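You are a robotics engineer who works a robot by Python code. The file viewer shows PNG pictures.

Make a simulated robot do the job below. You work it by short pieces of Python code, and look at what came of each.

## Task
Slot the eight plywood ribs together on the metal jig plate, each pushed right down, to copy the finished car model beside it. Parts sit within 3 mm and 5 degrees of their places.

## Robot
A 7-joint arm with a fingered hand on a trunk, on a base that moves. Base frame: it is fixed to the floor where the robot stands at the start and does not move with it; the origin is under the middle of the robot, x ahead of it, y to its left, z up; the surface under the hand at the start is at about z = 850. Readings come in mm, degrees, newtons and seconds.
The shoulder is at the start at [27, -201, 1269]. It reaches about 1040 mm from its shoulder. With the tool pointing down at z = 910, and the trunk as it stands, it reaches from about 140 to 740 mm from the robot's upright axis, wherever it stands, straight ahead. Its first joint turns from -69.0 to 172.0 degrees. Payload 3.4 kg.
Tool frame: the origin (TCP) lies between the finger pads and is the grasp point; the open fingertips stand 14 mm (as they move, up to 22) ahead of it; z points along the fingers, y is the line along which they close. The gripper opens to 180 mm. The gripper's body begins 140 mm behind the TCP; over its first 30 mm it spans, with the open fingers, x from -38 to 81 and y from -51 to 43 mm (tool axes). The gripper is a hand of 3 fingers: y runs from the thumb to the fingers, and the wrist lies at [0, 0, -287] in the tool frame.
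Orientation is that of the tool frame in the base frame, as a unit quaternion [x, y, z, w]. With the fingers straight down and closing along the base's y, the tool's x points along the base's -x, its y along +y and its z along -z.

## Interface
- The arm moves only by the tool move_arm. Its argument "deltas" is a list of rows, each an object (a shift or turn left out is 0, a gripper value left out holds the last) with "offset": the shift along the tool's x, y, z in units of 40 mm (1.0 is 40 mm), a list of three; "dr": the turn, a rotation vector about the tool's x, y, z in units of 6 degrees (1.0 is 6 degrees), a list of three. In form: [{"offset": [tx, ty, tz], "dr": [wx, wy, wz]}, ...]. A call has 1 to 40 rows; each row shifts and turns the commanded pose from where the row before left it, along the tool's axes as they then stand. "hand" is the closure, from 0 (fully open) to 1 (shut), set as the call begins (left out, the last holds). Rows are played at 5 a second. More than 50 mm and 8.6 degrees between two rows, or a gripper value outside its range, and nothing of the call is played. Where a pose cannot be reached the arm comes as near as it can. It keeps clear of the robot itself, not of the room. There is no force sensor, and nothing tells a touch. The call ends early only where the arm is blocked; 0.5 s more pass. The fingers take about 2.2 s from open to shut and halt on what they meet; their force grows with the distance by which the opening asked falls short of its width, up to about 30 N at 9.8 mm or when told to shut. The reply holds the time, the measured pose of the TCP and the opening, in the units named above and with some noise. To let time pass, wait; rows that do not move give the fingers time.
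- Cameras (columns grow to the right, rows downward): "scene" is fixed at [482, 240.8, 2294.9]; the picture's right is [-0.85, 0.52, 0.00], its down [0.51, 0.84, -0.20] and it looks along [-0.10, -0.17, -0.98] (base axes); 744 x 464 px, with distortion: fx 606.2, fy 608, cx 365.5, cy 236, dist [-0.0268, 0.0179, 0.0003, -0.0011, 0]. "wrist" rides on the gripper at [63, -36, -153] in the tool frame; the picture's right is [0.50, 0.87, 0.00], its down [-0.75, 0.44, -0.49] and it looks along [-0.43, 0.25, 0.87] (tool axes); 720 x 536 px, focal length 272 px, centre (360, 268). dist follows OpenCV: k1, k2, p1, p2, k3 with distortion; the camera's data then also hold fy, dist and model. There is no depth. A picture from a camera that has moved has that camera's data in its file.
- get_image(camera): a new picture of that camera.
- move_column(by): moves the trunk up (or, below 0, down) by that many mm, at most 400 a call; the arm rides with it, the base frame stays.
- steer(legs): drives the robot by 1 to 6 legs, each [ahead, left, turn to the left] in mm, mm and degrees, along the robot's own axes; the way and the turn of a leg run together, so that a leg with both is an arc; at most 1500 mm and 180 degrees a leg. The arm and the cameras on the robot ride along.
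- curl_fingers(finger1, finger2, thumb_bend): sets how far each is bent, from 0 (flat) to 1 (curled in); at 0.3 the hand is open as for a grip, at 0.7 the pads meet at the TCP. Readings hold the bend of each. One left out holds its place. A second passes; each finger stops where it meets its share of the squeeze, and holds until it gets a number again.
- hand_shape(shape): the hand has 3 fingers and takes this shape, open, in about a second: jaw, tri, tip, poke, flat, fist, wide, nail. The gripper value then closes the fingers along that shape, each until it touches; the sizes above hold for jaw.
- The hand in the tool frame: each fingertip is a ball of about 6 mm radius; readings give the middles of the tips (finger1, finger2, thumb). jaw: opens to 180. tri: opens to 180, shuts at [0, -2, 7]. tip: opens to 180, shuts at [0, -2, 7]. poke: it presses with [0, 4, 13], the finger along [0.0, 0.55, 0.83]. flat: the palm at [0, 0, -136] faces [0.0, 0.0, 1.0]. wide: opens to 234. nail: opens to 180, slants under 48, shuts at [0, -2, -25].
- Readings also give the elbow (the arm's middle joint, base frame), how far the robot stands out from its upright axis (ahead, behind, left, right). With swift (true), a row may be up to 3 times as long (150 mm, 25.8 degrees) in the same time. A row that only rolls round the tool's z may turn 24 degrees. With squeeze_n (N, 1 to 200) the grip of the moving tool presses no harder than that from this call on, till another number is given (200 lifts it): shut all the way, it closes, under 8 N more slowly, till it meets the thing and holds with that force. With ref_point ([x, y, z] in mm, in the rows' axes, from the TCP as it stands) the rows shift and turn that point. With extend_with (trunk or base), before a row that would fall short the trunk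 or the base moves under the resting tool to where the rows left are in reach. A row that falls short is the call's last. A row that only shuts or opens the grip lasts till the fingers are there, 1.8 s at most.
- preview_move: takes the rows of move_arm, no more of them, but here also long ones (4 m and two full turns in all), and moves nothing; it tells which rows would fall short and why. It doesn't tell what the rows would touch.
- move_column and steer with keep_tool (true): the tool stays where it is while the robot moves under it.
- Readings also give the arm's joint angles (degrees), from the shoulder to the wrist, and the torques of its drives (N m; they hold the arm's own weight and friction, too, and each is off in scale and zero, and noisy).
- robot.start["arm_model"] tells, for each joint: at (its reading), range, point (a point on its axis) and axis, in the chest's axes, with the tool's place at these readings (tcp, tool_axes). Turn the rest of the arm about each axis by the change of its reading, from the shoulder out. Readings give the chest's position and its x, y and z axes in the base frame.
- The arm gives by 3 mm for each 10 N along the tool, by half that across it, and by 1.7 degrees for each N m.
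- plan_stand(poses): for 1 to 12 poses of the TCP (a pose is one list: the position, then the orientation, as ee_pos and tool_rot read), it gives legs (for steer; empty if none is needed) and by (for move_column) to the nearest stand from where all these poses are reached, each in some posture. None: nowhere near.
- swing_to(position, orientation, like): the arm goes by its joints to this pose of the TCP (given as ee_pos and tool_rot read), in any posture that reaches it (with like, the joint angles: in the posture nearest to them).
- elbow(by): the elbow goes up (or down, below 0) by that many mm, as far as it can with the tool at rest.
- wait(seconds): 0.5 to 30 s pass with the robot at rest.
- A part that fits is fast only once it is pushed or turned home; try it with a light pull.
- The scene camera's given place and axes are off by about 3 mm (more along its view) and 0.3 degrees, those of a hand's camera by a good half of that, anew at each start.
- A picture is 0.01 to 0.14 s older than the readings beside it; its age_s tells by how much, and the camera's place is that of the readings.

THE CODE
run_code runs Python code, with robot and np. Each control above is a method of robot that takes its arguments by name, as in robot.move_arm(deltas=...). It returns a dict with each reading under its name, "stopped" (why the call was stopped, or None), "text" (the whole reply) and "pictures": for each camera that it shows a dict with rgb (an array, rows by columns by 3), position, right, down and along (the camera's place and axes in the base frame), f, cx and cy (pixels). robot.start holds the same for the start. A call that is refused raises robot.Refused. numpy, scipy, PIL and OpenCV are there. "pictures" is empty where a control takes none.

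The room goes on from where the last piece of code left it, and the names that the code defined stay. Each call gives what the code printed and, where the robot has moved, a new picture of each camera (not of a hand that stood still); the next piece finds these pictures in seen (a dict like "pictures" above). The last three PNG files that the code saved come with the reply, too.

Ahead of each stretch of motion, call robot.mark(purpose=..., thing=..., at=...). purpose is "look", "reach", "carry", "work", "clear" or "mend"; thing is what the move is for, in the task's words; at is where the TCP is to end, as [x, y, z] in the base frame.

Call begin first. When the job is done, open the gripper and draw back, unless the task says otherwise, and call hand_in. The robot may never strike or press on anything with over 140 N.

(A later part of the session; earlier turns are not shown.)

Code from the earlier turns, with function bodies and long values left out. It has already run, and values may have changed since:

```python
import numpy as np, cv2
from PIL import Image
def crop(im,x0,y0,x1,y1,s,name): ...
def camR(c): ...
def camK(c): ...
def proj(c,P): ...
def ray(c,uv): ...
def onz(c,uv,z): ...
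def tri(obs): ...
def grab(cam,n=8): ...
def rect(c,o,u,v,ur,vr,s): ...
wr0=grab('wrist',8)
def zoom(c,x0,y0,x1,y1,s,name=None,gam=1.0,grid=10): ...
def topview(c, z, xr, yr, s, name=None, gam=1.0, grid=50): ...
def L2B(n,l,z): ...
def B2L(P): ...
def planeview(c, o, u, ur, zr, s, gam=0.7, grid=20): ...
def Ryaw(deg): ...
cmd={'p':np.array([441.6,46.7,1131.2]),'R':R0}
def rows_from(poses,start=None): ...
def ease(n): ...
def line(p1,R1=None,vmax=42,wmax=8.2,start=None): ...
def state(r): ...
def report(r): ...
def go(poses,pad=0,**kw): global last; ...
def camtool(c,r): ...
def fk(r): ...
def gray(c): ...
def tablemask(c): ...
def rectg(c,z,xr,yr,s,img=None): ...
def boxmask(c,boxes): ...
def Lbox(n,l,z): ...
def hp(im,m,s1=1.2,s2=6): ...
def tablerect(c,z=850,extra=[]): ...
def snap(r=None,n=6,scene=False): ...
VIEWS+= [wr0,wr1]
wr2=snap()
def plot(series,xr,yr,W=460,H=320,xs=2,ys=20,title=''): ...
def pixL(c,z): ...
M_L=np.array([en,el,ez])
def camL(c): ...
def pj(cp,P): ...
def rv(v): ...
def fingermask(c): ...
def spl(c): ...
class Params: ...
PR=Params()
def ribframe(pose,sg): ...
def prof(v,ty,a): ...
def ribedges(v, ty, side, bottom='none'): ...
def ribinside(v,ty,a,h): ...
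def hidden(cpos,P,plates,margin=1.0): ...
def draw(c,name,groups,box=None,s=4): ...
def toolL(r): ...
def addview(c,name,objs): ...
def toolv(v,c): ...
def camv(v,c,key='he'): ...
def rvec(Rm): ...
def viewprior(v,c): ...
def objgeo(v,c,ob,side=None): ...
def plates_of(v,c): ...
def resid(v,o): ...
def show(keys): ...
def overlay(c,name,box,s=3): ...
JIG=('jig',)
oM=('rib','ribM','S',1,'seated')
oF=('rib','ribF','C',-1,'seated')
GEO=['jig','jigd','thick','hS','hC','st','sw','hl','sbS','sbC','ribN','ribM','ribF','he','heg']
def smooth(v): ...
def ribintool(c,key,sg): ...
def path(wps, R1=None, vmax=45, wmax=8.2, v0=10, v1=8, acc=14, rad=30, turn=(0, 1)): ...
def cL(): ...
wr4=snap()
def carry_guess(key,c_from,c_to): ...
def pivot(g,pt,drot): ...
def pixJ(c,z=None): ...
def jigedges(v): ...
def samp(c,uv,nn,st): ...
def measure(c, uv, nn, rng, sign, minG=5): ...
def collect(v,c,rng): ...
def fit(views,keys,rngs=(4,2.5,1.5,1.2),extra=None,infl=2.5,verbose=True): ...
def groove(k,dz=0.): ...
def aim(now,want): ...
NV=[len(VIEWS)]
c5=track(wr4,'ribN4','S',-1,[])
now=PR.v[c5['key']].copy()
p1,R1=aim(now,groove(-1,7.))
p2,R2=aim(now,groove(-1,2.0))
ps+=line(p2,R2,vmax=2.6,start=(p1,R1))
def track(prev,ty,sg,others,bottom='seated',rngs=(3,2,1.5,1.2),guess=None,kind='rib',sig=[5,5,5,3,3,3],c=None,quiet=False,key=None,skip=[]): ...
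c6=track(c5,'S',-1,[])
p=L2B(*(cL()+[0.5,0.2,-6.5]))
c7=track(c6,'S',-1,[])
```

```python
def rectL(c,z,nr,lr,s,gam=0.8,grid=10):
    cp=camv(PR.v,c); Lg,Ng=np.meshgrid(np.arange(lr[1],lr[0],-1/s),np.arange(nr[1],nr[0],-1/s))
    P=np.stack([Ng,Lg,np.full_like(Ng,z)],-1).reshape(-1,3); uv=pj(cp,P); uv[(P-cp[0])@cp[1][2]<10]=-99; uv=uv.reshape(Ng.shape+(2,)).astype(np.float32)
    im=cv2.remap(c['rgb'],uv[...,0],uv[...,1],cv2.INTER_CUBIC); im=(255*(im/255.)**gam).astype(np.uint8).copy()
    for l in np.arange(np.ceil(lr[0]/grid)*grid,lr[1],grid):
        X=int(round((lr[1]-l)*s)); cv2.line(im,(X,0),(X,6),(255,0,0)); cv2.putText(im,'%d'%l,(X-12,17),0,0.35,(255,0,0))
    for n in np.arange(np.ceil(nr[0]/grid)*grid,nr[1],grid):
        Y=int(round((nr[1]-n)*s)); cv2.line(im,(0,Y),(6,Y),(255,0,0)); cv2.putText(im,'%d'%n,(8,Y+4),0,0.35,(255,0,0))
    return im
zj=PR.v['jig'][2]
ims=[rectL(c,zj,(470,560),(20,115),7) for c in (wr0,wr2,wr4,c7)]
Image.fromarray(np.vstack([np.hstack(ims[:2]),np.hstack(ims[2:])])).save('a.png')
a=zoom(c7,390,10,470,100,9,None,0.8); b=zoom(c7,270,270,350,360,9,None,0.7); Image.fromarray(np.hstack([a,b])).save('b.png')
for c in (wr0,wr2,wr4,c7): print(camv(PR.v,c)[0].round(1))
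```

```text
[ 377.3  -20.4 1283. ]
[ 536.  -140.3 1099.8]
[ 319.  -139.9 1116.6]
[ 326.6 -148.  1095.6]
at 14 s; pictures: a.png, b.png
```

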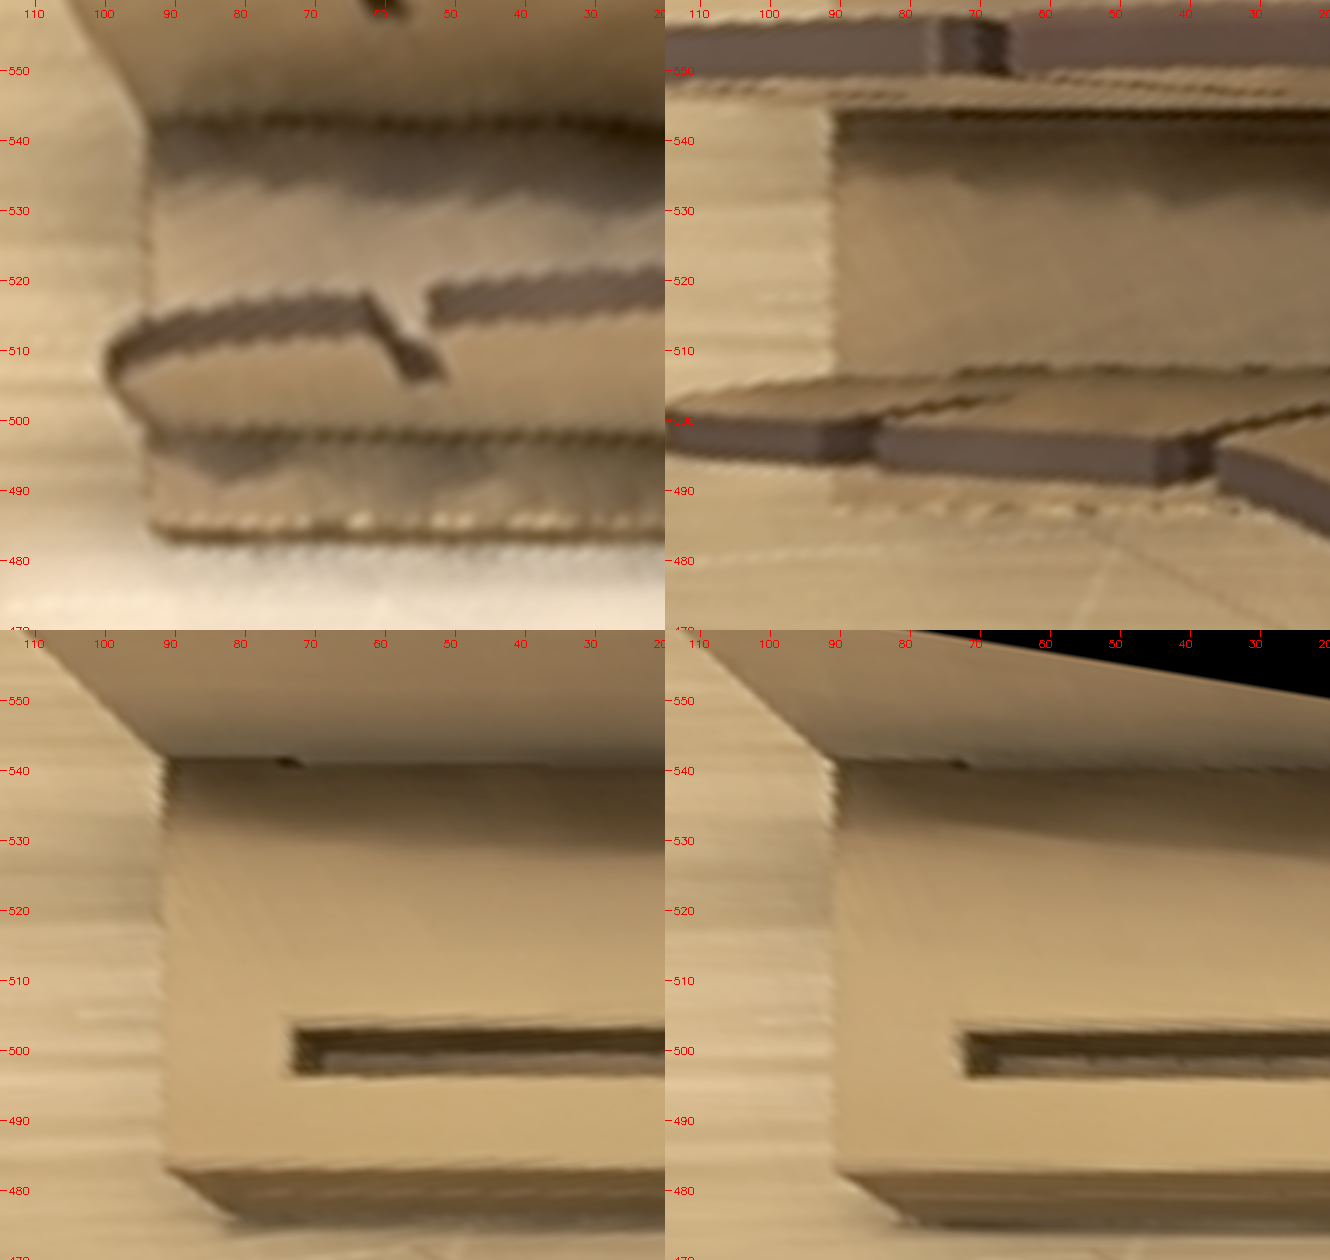

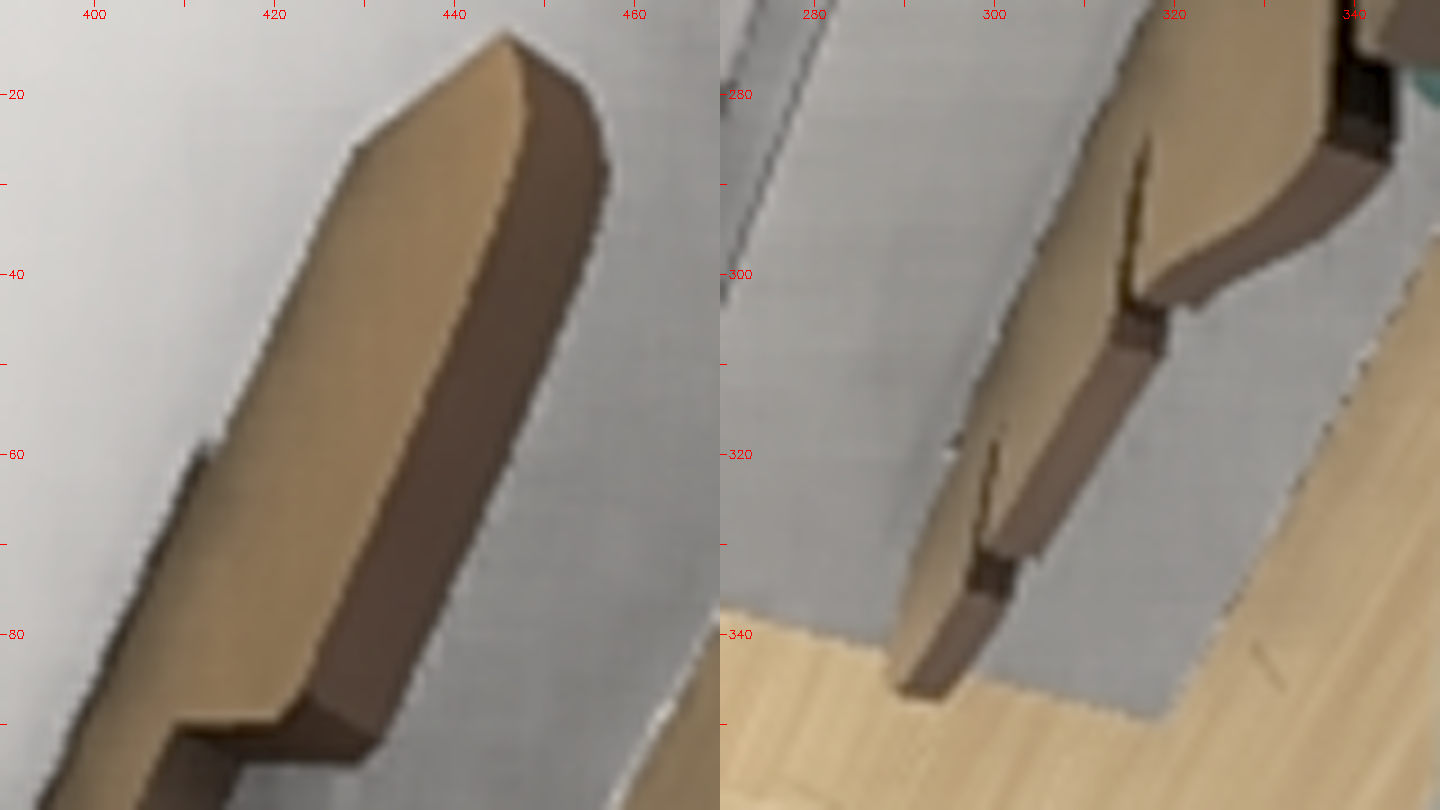

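```python
for k in ('hS','hC','sbS','sbC'): PR.v[k]+=4; PR.p[k]=PR.v[k].copy()
RK=[k for k in PR.v if k.startswith('rib')]
for k in RK:
    PR.v[k][:3]-=4*rv(PR.v[k][3:])[:,2]; PR.p[k][2]-=4
PR.add('rackdz',[4.],[1.5]); PR.p['tab'][1]=5; PR.s['tab'][1]=1.5; PR.v['tab'][1]=3
def smooth(v): return np.r_[(v['hC']-v['hS']*np.mean(v['hC'][3:-3])/np.mean(v['hS'][3:-3]))/1.5,[(v[k][2]+v['rackdz'][0]-v['jig'][2])/0.15 for k in ('ribN','ribM','ribF')]]
for c in (wr4,c5,c6,c7): c['objs']=c['objs'][:2]+[oM]
VK=[c['name'] for c in VIEWS]
fit(VIEWS,GEO+['ch','tab','rackdz']+[k for k in RK if k not in GEO]+VK,(2,1.5,1.2,1.2),extra=smooth)
show(['jig','jigd','rackdz','tab','thick','st','sw','hl','hS','hC','sbS','sbC','he']+RK)
print('off',(PR.v[c7['key']]-groove(-1)).round(2))
```

```text
v0 ('jig',) gend:6/0.71 gin:107/0.42 gro:154/0.37 jout:122/0.07
v0 ('rib', 'ribN') end:3/0.31 mouth:14/0.31 sbot:10/0.10 sh:3/0.16 topf:56/0.15 topn:58/0.07 wall:25/0.20
v0 ('rib', 'ribM') end:3/0.02 mouth:19/0.25 sbot:10/0.17 sh:3/0.19 topf:60/0.16 topn:51/0.10 wall:30/0.14
v0 ('rib', 'ribF') end:3/0.11 mouth:20/0.51 sbot:10/0.20 sh:4/0.11 topf:66/0.27 topn:56/0.14 wall:29/0.33
v1 ('jig',) gend:12/0.82 gin:93/0.10 gro:50/0.43 jout:93/0.12
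v1 ('rib', 'ribN') end:6/0.16 mouth:17/0.07 sbot:10/0.19 sh:6/0.09 topf:68/0.06 topn:69/0.05 wall:30/0.11
v1 ('rib', 'ribM') mouth:16/0.05 topf:54/0.08 topn:36/0.16
v1 ('rib', 'ribF') end:3/0.24 mouth:12/0.11 sbot:8/0.07 sh:4/0.24 topf:44/0.12 topn:44/0.41 wall:19/0.16
v2 ('jig',) gend:5/0.58 gin:68/0.10 gro:69/0.25 jout:94/0.10
v2 ('rib', 'ribN') end:6/0.04 mouth:18/0.11 sbot:9/0.13 sh:6/0.03 topf:66/0.06 topn:69/0.05 wall:30/0.09
v2 ('rib', 'ribM') mouth:12/0.03 topf:50/0.05 topn:43/0.13
v2 ('rib', 'ribF') mouth:9/0.19 sbot:6/0.16 topf:26/0.04 topn:15/0.48 wall:16/0.15
v3 ('jig',) gend:6/0.85 gin:59/0.14 gro:69/0.24 jout:93/0.12
v3 ('rib', 'ribN3') end:6/0.03 mouth:17/0.13 sbot:7/0.08 sh:6/0.10 topf:56/0.04 topn:64/0.04 wall:27/0.11
v3 ('rib', 'ribM') mouth:12/0.05 topf:41/0.07 topn:45/0.13
v3 ('rib', 'ribF') mouth:8/0.13 sbot:6/0.14 topf:26/0.06 topn:9/0.53 wall:16/0.18
v4 ('jig',) gein:6/0.07 gend:6/0.22 gin:2/0.56 gro:179/0.06 jout:95/0.12
v4 ('rib', 'ribN4') bot:50/0.08 end:6/0.16 mouth:16/0.08 sbot:8/0.20 sh:6/0.11 topf:57/0.06 topn:67/0.06 wall:28/0.11
v4 ('rib', 'ribM') end:3/0.05 sh:3/0.49
v5 ('jig',) gein:3/0.22 gend:3/0.29 gro:156/0.06 jout:89/0.08
v5 ('rib', 'ribN4_5') end:6/0.04 mouth:18/0.13 sbot:8/0.16 sh:6/0.13 topf:57/0.05 topn:65/0.05 wall:28/0.13
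v5 ('rib', 'ribM') end:3/0.04 sh:3/0.19
v6 ('jig',) gein:3/0.32 gend:3/0.07 gro:142/0.06 jout:86/0.11
v6 ('rib', 'ribN4_6') end:6/0.08 mouth:17/0.11 sbot:8/0.19 sh:6/0.09 topf:57/0.05 topn:65/0.06 wall:28/0.11
v6 ('rib', 'ribM') end:3/0.01 sh:3/0.59
v7 ('jig',) gein:3/0.23 gend:3/0.11 gro:140/0.05 jout:88/0.08
v7 ('rib', 'ribN4_7') end:6/0.06 mouth:16/0.13 sbot:8/0.14 sh:6/0.14 topf:57/0.04 topn:67/0.06 wall:28/0.14
v7 ('rib', 'ribM') end:3/0.03 sh:3/0.35
jig [327.39, -54.01, 863.66, -0.05] +- [0.47, 0.54, 1.06, 0.11]
jigd [339.98, 159.89, 261.43, 6.75, 40.02] +- [0.17, 0.13, 0.19, 0.12, 0.03]
rackdz [4.55] +- [0.52]
tab [130.0, 5.29] +- [2.0, 1.15]
thick [5.84] +- [0.04]
st [-105.62, -55.51, -0.46, 55.01, 108.24] +- [0.48, 0.44, 0.46, 0.41, 0.39]
sw [3.15, 4.69] +- [0.09, 0.06]
hl [150.09] +- [0.27]
hS [21.53, 32.05, 32.79, 34.7, 38.74, 43.37, 49.29, 54.7, 57.94, 67.1, 78.37, 88.03, 92.31, 92.76, 91.96, 87.06, 82.19, 74.64, 66.21, 61.92, 58.69, 54.84, 48.76, 38.38] +- 
hC [23.05, 34.36, 35.33, 37.66, 42.31, 46.85, 52.73, 58.27, 62.03, 71.8, 83.74, 93.97, 97.84, 98.71, 97.81, 92.7, 87.92, 80.16, 71.73, 67.25, 63.54, 58.58, 52.3, 41.09] +- 
sbS [23.07, 27.3, 46.6, 41.51, 33.61] +- [2.35, 1.99, 2.17, 1.44, 1.41]
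sbC [25.52, 31.69, 49.56, 44.14, 35.77] +- [2.82, 2.52, 1.59, 1.46, 1.49]
he [0.83, 0.62, 1.06, 0.08, 0.05, 0.23] +- [0.55, 0.55, 1.05, 0.07, 0.06, 0.11]
ribN [502.99, -54.46, 859.09, -0.0, -0.13, -0.09] +- [0.49, 0.59, 1.07, 0.05, 0.14, 0.11]
ribM [548.1, -54.05, 859.13, 0.01, -0.07, -0.11] +- [0.5, 0.65, 1.07, 0.05, 0.17, 0.11]
ribF [593.08, -54.61, 859.12, -0.0, 0.17, -0.01] +- [0.64, 0.64, 1.08, 0.05, 0.3, 0.15]
ribN3 [502.93, -55.32, 859.79, -0.3, -0.92, 0.12] +- [0.52, 0.64, 1.13, 0.26, 0.22, 0.13]
ribN4 [288.84, -56.14, 877.49, -1.45, -3.98, 4.74] +- [0.5, 0.69, 1.15, 0.27, 0.18, 0.13]
ribN4_5 [287.27, -54.01, 869.45, -0.04, -0.02, 0.3] +- [0.53, 0.7, 1.15, 0.25, 0.23, 0.14]
ribN4_6 [287.2, -54.63, 862.92, 0.11, -0.2, -0.06] +- [0.53, 0.7, 1.15, 0.26, 0.23, 0.14]
ribN4_7 [287.22, -54.6, 862.89, 0.05, -0.17, -0.06] +- [0.53, 0.69, 1.15, 0.26, 0.23, 0.14]
off [-0.16 -0.63 -0.77  0.05 -0.17 -0.02]
at 14 s; pictures: none, as the robot has not moved
```

```python
def smooth2(v): return np.r_[smooth(v),(v[c7['key']][2]-v['jig'][2])/0.15,(v[c7['key']][0]-v['jig'][0]+40)/0.3]
fit(VIEWS,GEO+['ch','tab','rackdz']+[k for k in RK if k not in GEO]+VK,(1.2,1.2),extra=smooth2,verbose=False)
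show(['jig','rackdz','tab','ribF','ribM',c7['key']])
grip=toolv(PR.v,c6)[0]-PR.v[c6['key']][:3]; print(grip)
g=PR.v['ribF'][:3]+grip+[0.5,-0.5,3.5]; print(g)
p0=cL()
robot.mark(purpose='clear',thing='near long plywood rib',at=[float(v) for v in L2B(p0[0],p0[1],990.)])
r=go([(L2B(*(p0+[0,0,5])),cmd['R'])],pad=1,hand=0.85)
ps=path([L2B(p0[0]+1,p0[1],995.),L2B(g[0],g[1],995.),L2B(*g)],v0=6,v1=3,acc=9,rad=[20,20],vmax=48)
print(np.round([B2L(p) for p,_ in ps],1))
robot.mark(purpose='reach',thing='tall centre long rib',at=[float(v) for v in L2B(*g)])
r=go(ps)
PR.add('ribA',PR.v[c7['key']],[1,1,1,.5,2,.5]); oA=('rib','ribA','S',-1,'seated')
c8=track(c7,'C',-1,[oM,oA],key='ribF',guess=PR.v['ribF'].copy())
o,Q=ribintool(c8,c8['key'],-1); print('grip point in tool',(o+Q@[22,0,84]).round(2))
```

```text
jig [327.4, -53.99, 863.45, -0.05] +- [0.47, 0.53, 1.04, 0.11]
rackdz [4.2] +- [0.41]
tab [130.0, 5.32] +- [2.0, 1.14]
ribF [593.0, -54.56, 859.25, -0.0, 0.19, -0.02] +- [0.63, 0.64, 1.07, 0.05, 0.3, 0.15]
ribM [548.03, -54.17, 859.27, 0.0, -0.02, -0.1] +- [0.5, 0.64, 1.06, 0.05, 0.17, 0.11]
ribN4_7 [287.34, -54.61, 863.42, 0.05, -0.18, -0.07] +- [0.51, 0.69, 1.05, 0.26, 0.21, 0.14]
[ -1.5504053  -21.96272854  86.46210408]
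[591.95436196 -77.02487876 949.21640586]
t 14.6 stopped None | L meas [287.3 -76.1 947.1] cmd [287.6 -77.  946.7] | rot err(base) [ 0.02 -0.06 -0.01]
 width 27.9 bend [0.66, 0.65, 0.63] tips [[14.0, 9.6, 6.0], [-13.7, 9.7, 7.0], [-0.3, -18.9, 5.7]]
 q [86.0, 37.5, -90.9, 128.4, -91.8, 88.1, 91.2] tau [11.87, -0.3, 9.88, 0.44, 1.07, 0.03, -0.26]
[[287.8 -77.  956.3]
 [288.2 -77.  973.9]
 [303.4 -77.  991.9]
 [336.8 -77.  995. ]
 [378.3 -77.  995. ]
 [423.5 -77.  995. ]
 [468.7 -77.  995. ]
 [513.6 -77.  995. ]
 [552.3 -77.  995. ]
 [582.4 -77.  989.8]
 [592.  -77.  970.8]
 [592.  -77.  956. ]
 [592.  -77.  949.2]]
t 17.8 stopped None | L meas [591.6 -76.7 948.5] cmd [592.  -77.  949.2] | rot err(base) [-0.06  0.02  0.15]
 width 26.7 bend [0.64, 0.64, 0.64] tips [[17.1, 9.7, 6.5], [-16.3, 10.4, 7.0], [-0.2, -19.0, 7.7]]
 q [88.1, 21.8, -89.6, 68.8, -88.7, 90.0, 47.3] tau [17.92, -0.28, 11.04, 0.09, 0.92, -0.07, -0.27]
v8 ('jig',) gend:4/0.40 gin:50/0.25 gro:64/0.10 jout:53/0.14
v8 ('rib', 'ribF_8') end:5/0.19 mouth:18/0.18 sbot:10/0.52 sh:6/0.61 topf:60/0.20 topn:63/0.18 wall:30/0.22
v8 ('rib', 'ribM') end:6/0.35 mouth:8/0.57 sbot:8/0.36 sh:6/0.08 topf:49/0.14 topn:40/0.13 wall:20/0.28
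v8 ('rib', 'ribA') end:3/0.41 mouth:7/0.22 sbot:6/0.43 sh:3/0.03 topf:33/0.25 topn:36/0.22 wall:16/0.45
ribF_8 [592.47 -53.98 859.51   0.2    0.35  -0.16] | tool-cmd [ 0.14 -0.02 -0.74] [-0.05  0.07  0.1 ]
 moved in the hand by [-306.2     1.48    1.18    0.45   -0.02   -0.18]
grip point in tool [-0.73 -1.14  4.99]
at 18 s; pictures: scene, wrist
```

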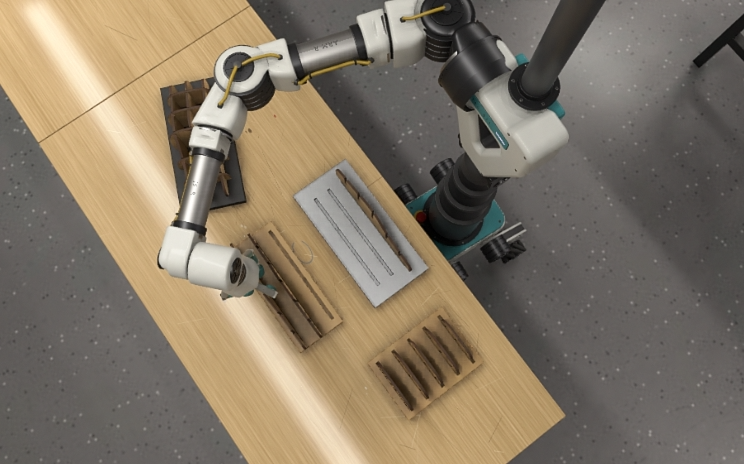

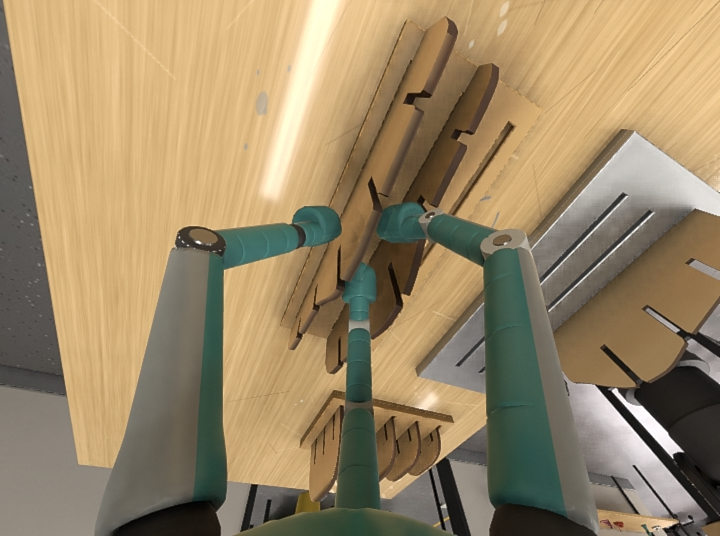

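```python
c8['objs']=[JIG,oF,oM,oA]
def smooth3(v): return np.r_[smooth2(v),(v['ribA'][2]-v['jig'][2])/0.15,(v['ribA'][0]-v['jig'][0]+40)/0.3,v['ribA'][3]/0.05]
VK=[c['name'] for c in VIEWS]
fit(VIEWS,GEO+['ch','tab','rackdz','ribA']+[k for k in RK if k not in GEO]+VK,(2,1.5,1.2),extra=smooth3,verbose=False)
show(['jig','rackdz','tab','ribF','ribM','ribA','hS','hC','st','sbS','sbC','he'])
overlay(c8,'a.png',(260,0,720,420),3)
p0=cL()
robot.mark(purpose='reach',thing='tall centre long rib',at=[float(v) for v in cmd['p']])
r=go([],pad=3,hand=1.0)
tgt=L2B(p0[0]-2,p0[1],p0[2]+116)
robot.mark(purpose='carry',thing='tall centre long rib',at=[float(v) for v in tgt])
r=go(path([tgt],v0=2,v1=10,acc=9,vmax=40))
PR.add('ribF_x',PR.v['ribF'],1)
c9=track(c8,'C',-1,[oM,oA],bottom='free',key='ribF',rngs=(6,4,3,2,1.5,1.2))
overlay(c9,'b.png',(260,0,720,420),3);
```

```text
jig [327.4, -54.12, 863.61, 0.01] +- [0.42, 0.47, 0.72, 0.09]
rackdz [4.13] +- [0.36]
tab [130.0, 5.39] +- [2.0, 1.13]
ribF [592.82, -54.31, 859.51, 0.0, 0.06, -0.0] +- [0.48, 0.53, 0.78, 0.05, 0.15, 0.1]
ribM [547.95, -54.29, 859.49, -0.0, -0.04, -0.03] +- [0.45, 0.55, 0.77, 0.05, 0.13, 0.09]
ribA [287.4, -54.33, 863.59, 0.0, -0.21, 0.04] +- [0.48, 0.54, 0.72, 0.05, 0.59, 0.32]
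hS [21.61, 31.27, 32.42, 34.58, 38.64, 43.28, 49.14, 54.48, 57.64, 66.71, 77.93, 87.72, 92.09, 92.82, 91.87, 86.95, 82.15, 74.5, 66.09, 61.73, 58.44, 54.5, 48.37, 38.26] +- 
hC [23.36, 33.72, 35.71, 38.76, 42.81, 47.65, 52.82, 58.62, 62.04, 71.56, 83.45, 93.93, 98.09, 99.1, 98.28, 93.29, 88.45, 80.77, 72.36, 68.2, 64.57, 58.91, 52.27, 41.32] +- 
st [-105.14, -55.16, -0.05, 55.19, 108.17] +- [0.34, 0.32, 0.32, 0.3, 0.3]
sbS [22.37, 27.67, 46.15, 41.16, 33.1] +- [1.68, 1.56, 0.91, 0.84, 0.8]
sbC [25.53, 31.77, 49.76, 44.63, 36.44] +- [2.67, 2.39, 1.41, 1.29, 1.25]
he [0.89, 0.39, 1.2, 0.06, 0.04, 0.17] +- [0.5, 0.5, 0.75, 0.06, 0.06, 0.09]
t 19.5 stopped None | L meas [591.5 -76.5 948. ] cmd [592.  -77.  949.2] | rot err(base) [-0.06 -0.14 -0.01]
 width 6.3 bend [0.7, 0.71, 0.68] tips [[4.2, 3.2, 5.9], [-2.3, 4.4, 7.7], [-0.2, -7.5, 4.1]]
 q [88.0, 21.8, -89.6, 68.8, -88.7, 90.0, 47.3] tau [18.55, 0.46, 11.62, -0.18, 1.13, 0.05, -0.26]
t 21.5 stopped None | L meas [ 588.2  -78.9 1065.4] cmd [ 590.   -77.  1065.2] | rot err(base) [ 0.1   0.03 -0.01]
 width 6.1 bend [0.7, 0.71, 0.68] tips [[4.6, 4.1, 6.4], [-1.6, 5.3, 6.7], [-0.2, -7.5, 4.1]]
 q [96.5, 21.6, -85.8, 68.4, -83.9, 99.2, 48.0] tau [19.03, -0.44, 11.79, -1.11, 1.2, 0.19, -0.31]
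v9 ('jig',) gein:1/0.02 gend:8/0.55 gin:47/0.21 gro:62/0.37 jout:74/0.05
v9 ('rib', 'ribF_9') bot:41/0.12 end:1/0.74 mouth:13/0.22 sbot:6/0.28 sh:5/0.49 topf:36/0.33 topn:48/0.54 wall:23/0.62
v9 ('rib', 'ribM') topf:35/0.08 topn:12/0.12
v9 ('rib', 'ribA') end:6/0.08 mouth:8/0.69 sbot:4/0.06 sh:5/0.10 topf:34/0.13 topn:34/0.05 wall:12/0.13
ribF_9 [591.53 -60.82 975.07  -3.27  -0.22   0.16] | tool-cmd [-1.39 -0.91 -0.49] [0.05 0.01 0.03]
 moved in the hand by [ 1.95 -5.68 -0.55 -3.34 -0.25  0.2 ]
at 21 s; pictures: scene, wrist, a.png, b.png
```

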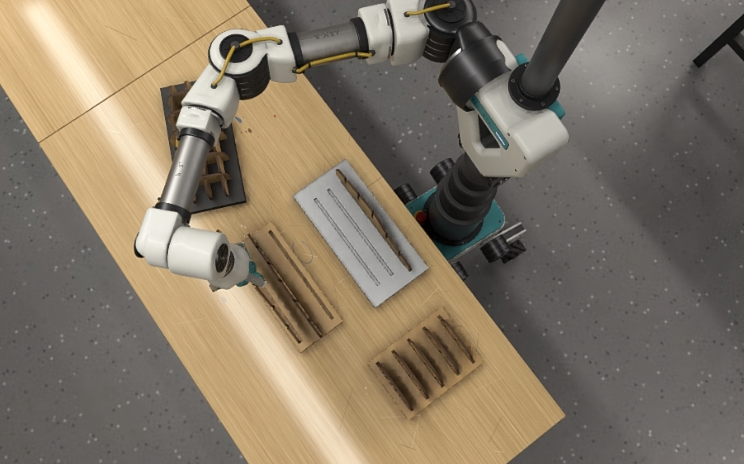

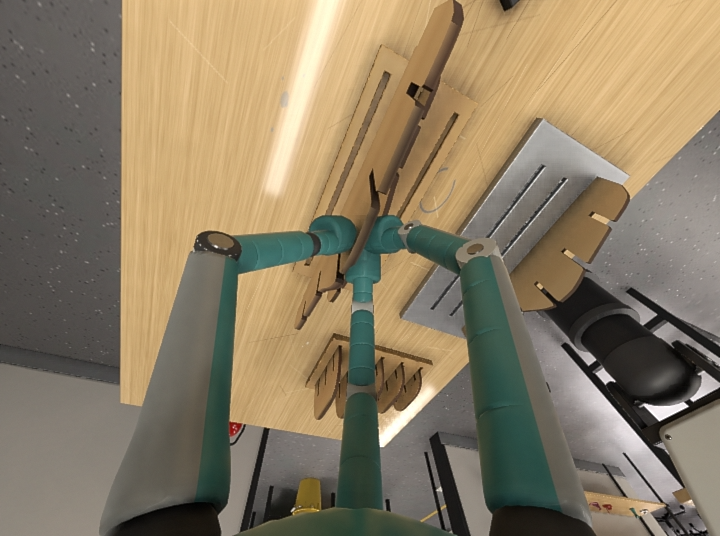

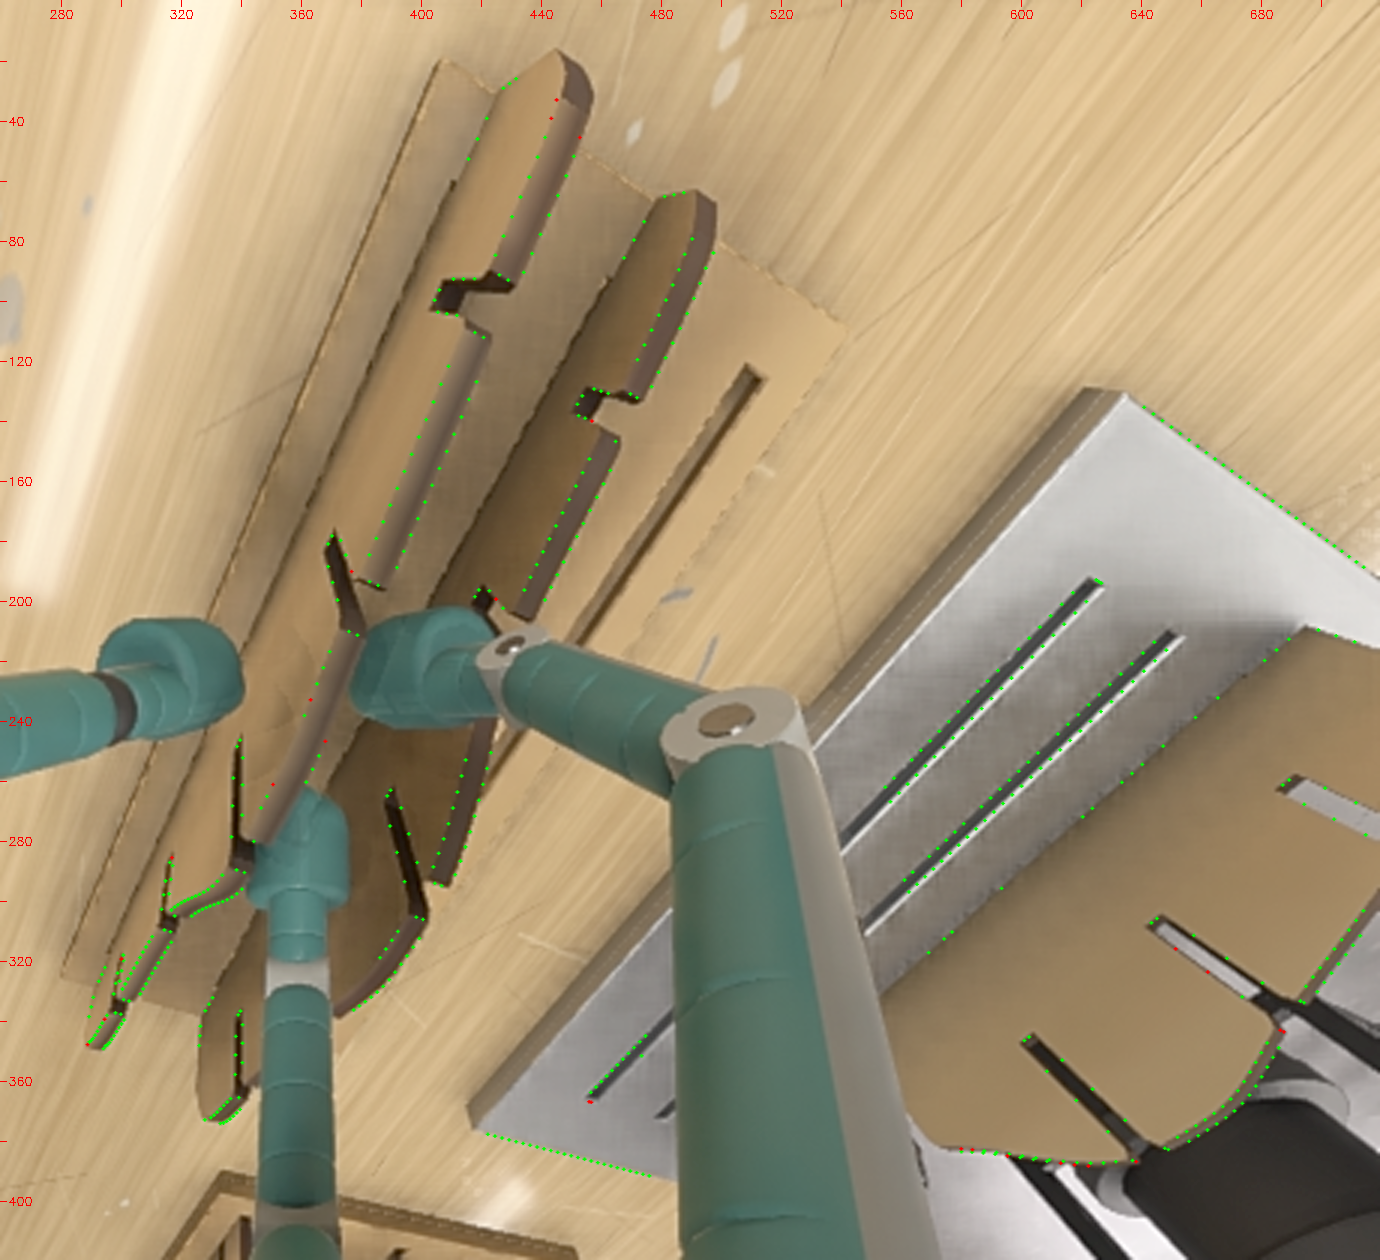

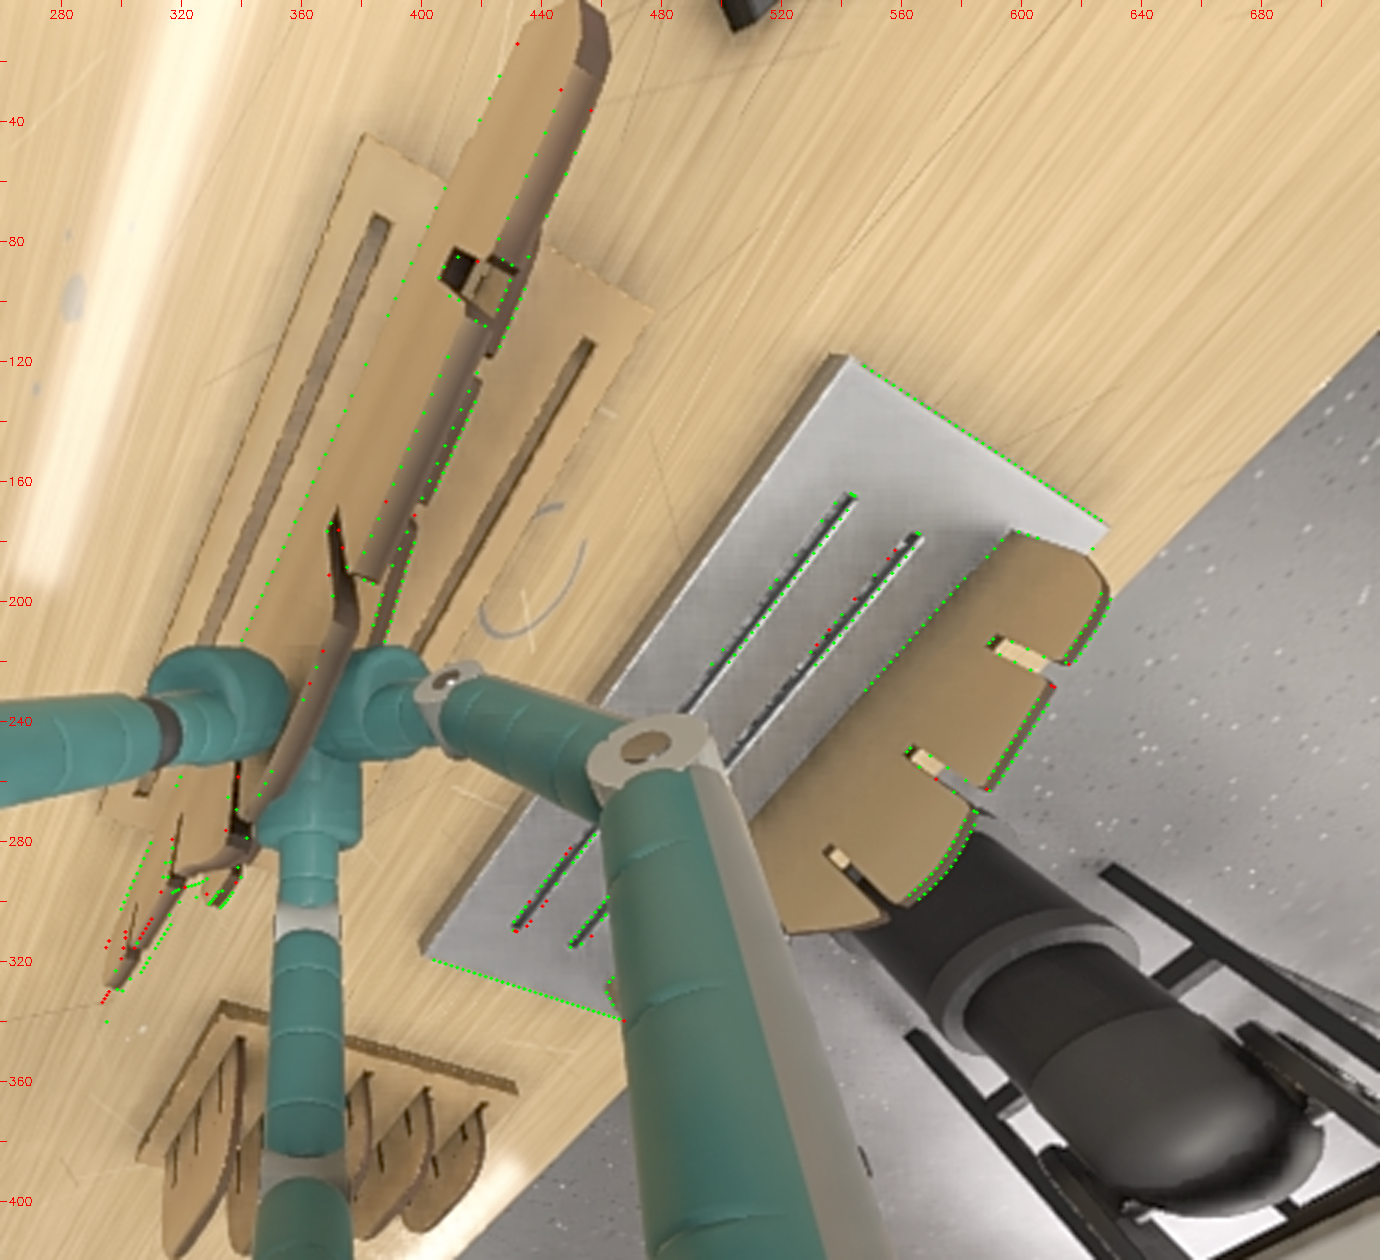

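```python
def score(c,key):
    s=0
    for o in fit.obs:
        if o['c'] is c and len(o['ob'])>1 and o['ob'][1]==key: s+=np.sum(np.exp(-0.5*(resid(PR.v,o)/0.25)**2))
    return s
def search(c,g0,pt,pitches,tilts=(0,),yaws=(0,),axis=None):
    key=c['key']; best=[]; objs=c['objs']; c['objs']=[objs[1]]; c['occ']=[]
    for a in pitches:
        for b in tilts:
            for y in yaws:
                d=np.array([a,b,y]) if axis is None else np.array([b,a,y])
                PR.v[key][:]=pivot(g0,pt,d); PR.p[key][:]=PR.v[key]
                try: fit([c],[key],(5,3,2,1.3),verbose=False); best.append((score(c,key),PR.v[key].copy()))
                except Exception as e: pass
    best.sort(key=lambda x:-x[0]); c['objs']=objs
    for s,p in best[:3]: print(round(s),p.round(2))
    PR.v[key][:]=best[0][1]; PR.p[key][:]=best[0][1]
    fit([c],[c['name'],key],(2,1.5,1.2))
g0=carry_guess('ribF',c8,c9); pt=toolv(PR.v,c9)[0]+[1,0,-6]
search(c9,g0,pt,(-4,-6,-8,-10,-12),(-2,0,2),(-1.5,0,1.5)); print(PR.v[c9['key']].round(2))
overlay(c9,'b.png',(260,0,500,360),4);
```

```text
145 [590.46 -65.1  967.89  -6.18  -0.24   0.56]
144 [590.47 -65.08 967.87  -6.15  -0.25   0.56]
104 [591.29 -64.09 972.98  -5.77   0.01   0.45]
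v9 ('jig',) gein:1/0.01 gend:8/0.54 gin:47/0.21 gro:62/0.37 jout:74/0.05
v9 ('rib', 'ribF_9') bot:41/0.10 end:6/0.17 mouth:17/0.20 sbot:8/0.33 sh:6/0.17 topf:55/0.22 topn:61/0.23 wall:27/0.18
v9 ('rib', 'ribM') mouth:2/0.18 topf:40/0.08 topn:18/0.10
v9 ('rib', 'ribA') end:6/0.08 mouth:8/0.69 sbot:4/0.06 sh:5/0.10 topf:34/0.13 topn:34/0.06 wall:12/0.13
[590.47 -65.06 967.83  -6.12  -0.26   0.54]
at 21 s; pictures: b.png
```

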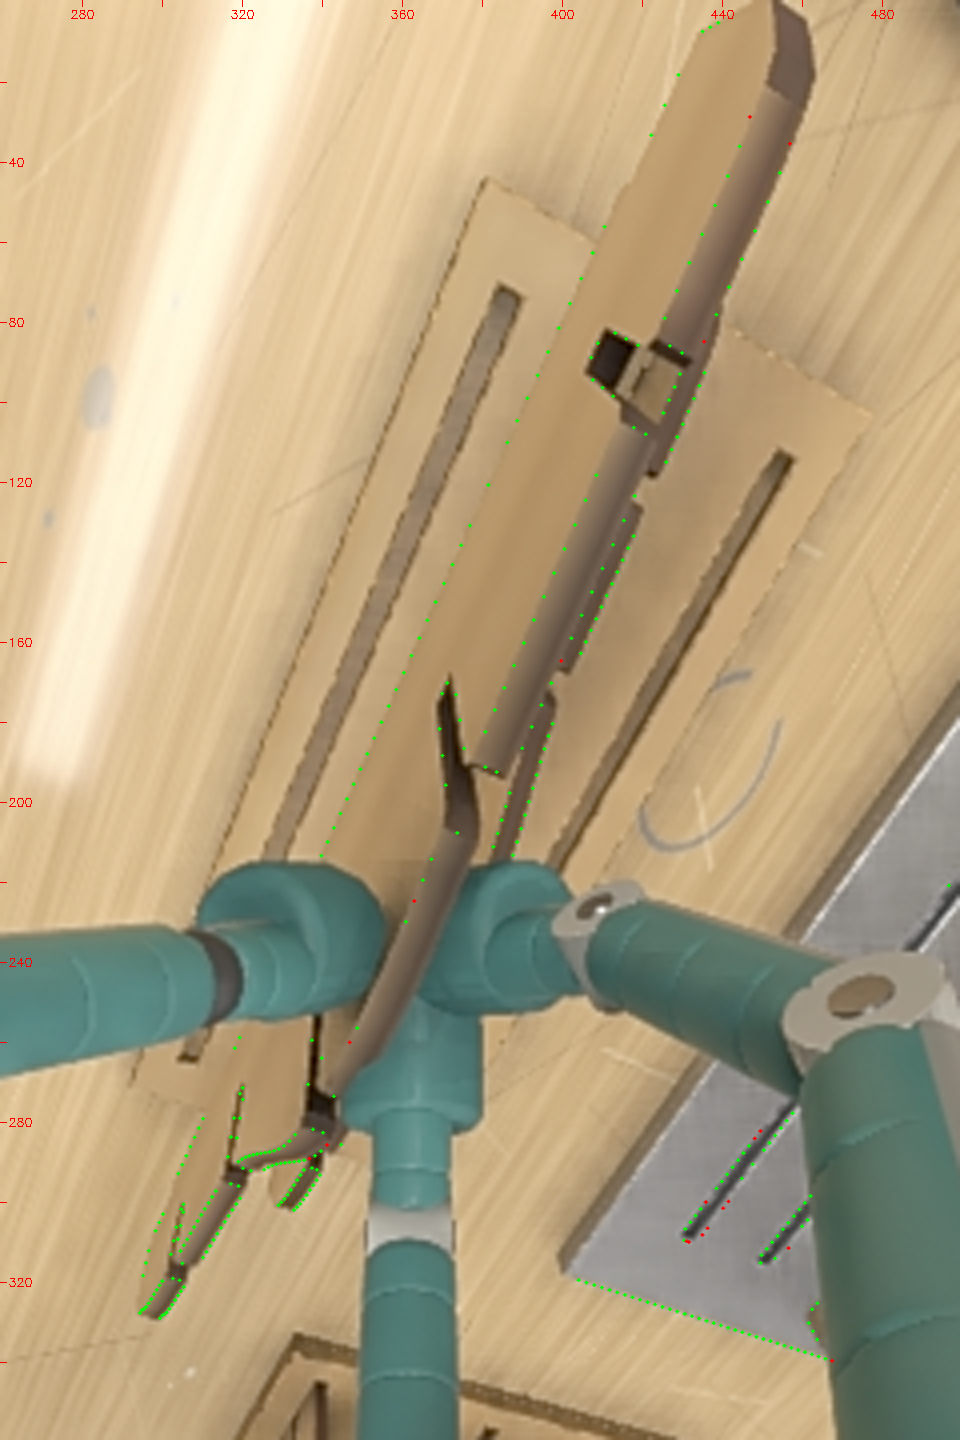

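```python
r=robot.wait(seconds=0.5); last=r; report(r)
c10=track(c9,'C',-1,[oM,oA],bottom='free',quiet=True)
d=np.abs(gray(c10)-gray(c9)); print(d[0:215,340:470].mean(),d[100:300,0:100].mean())
```

```text
t 22.0 stopped None | L meas [ 588.3  -78.9 1065.7] cmd [ 590.   -77.  1065.2] | rot err(base) [ 0.1   0.03 -0.01]
 width 6.1 bend [0.7, 0.71, 0.68] tips [[4.6, 4.1, 6.4], [-1.6, 5.3, 6.7], [-0.2, -7.5, 4.1]]
 q [96.5, 21.6, -85.8, 68.3, -83.9, 99.2, 48.0] tau [18.79, -0.4, 11.28, -0.9, 1.13, 0.01, -0.29]
ribF_10 [590.6  -64.97 968.33  -6.04  -0.25   0.55] | tool-cmd [-1.27 -0.94 -0.05] [0.05 0.02 0.03]
 moved in the hand by [ 0.04  0.11  0.06  0.08 -0.01 -0.01]
4.1102357 2.4925358
at 22 s; pictures: scene, wrist
```

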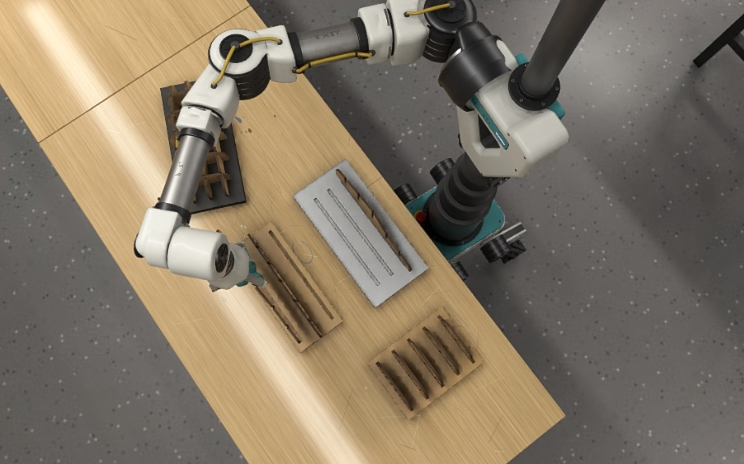

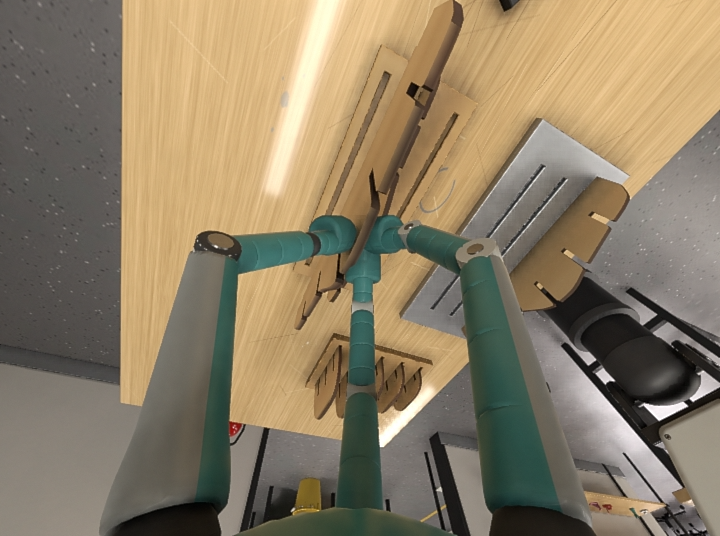

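```python
p,R=aim(PR.v[c10['key']],groove(0,13.)); pl=B2L(p); p0=cL(); print(pl)
ps=path([L2B(500,p0[1],p0[2]+2),L2B(pl[0]+3,pl[1],pl[2]+30),p],R,v0=3,v1=3,acc=8,rad=[25,22],vmax=42,turn=(0,0.8))
print(np.round([B2L(q) for q,_ in ps],1))
robot.mark(purpose='carry',thing='tall centre long rib',at=[float(v) for v in p])
r=go(ps)
c11=track(c10,'C',-1,[oA],bottom='free',skip=['bot']); print('off',(PR.v[c11['key']]-groove(0)).round(2)); print('carried',(carry_guess(c10['key'],c10,c11)-groove(0)).round(2))
overlay(c11,'a.png',(200,0,560,380),4);
```

```text
[327.01261673 -76.30146748 971.68955951]
[[ 583.3  -77.  1065.4]
 [ 569.3  -77.  1065.7]
 [ 547.9  -77.  1066.2]
 [ 519.   -77.  1066.5]
 [ 483.4  -76.9 1059.6]
 [ 445.2  -76.8 1046.1]
 [ 407.5  -76.6 1031.6]
 [ 373.6  -76.5 1018.5]
 [ 347.6  -76.4 1006. ]
 [ 332.   -76.3  991.4]
 [ 327.7  -76.3  978.3]
 [ 327.   -76.3  971.7]]
t 24.8 stopped None | L meas [325.8 -75.3 973.3] cmd [327.  -76.3 971.7] | rot err(base) [-0.06  0.23  0.16]
 width 6.2 bend [0.7, 0.71, 0.68] tips [[4.6, 4.1, 6.4], [-1.6, 5.3, 6.7], [-0.2, -7.5, 4.1]]
 q [85.5, 42.2, -86.7, 123.2, -87.6, 85.7, 81.2] tau [12.2, 0.95, 10.23, -0.09, 1.09, -0.28, -0.34]
v11 ('jig',) gein:3/0.15 gend:3/0.56 gro:124/0.15 jout:79/0.12
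v11 ('rib', 'ribF_11') end:3/0.13 mouth:18/0.11 sbot:8/0.44 sh:6/0.14 topf:53/0.12 topn:50/0.29 wall:27/0.16
v11 ('rib', 'ribA') end:6/0.19 mouth:10/0.46 sbot:6/0.13 sh:6/0.21 topf:40/0.15 topn:36/0.04 wall:19/0.14
ribF_11 [327.44 -53.95 878.35  -1.01   0.03   0.41] | tool-cmd [-1.09  0.71  2.02] [-0.04  0.33  0.24]
 moved in the hand by [ 0.46 -1.32 -0.38 -0.92 -0.28  0.2 ]
off [ 0.04  0.17 14.74 -1.01  0.03  0.4 ]
carried [-0.41  1.49 15.13 -0.09  0.31  0.2 ]
at 25 s; pictures: scene, wrist, a.png
```

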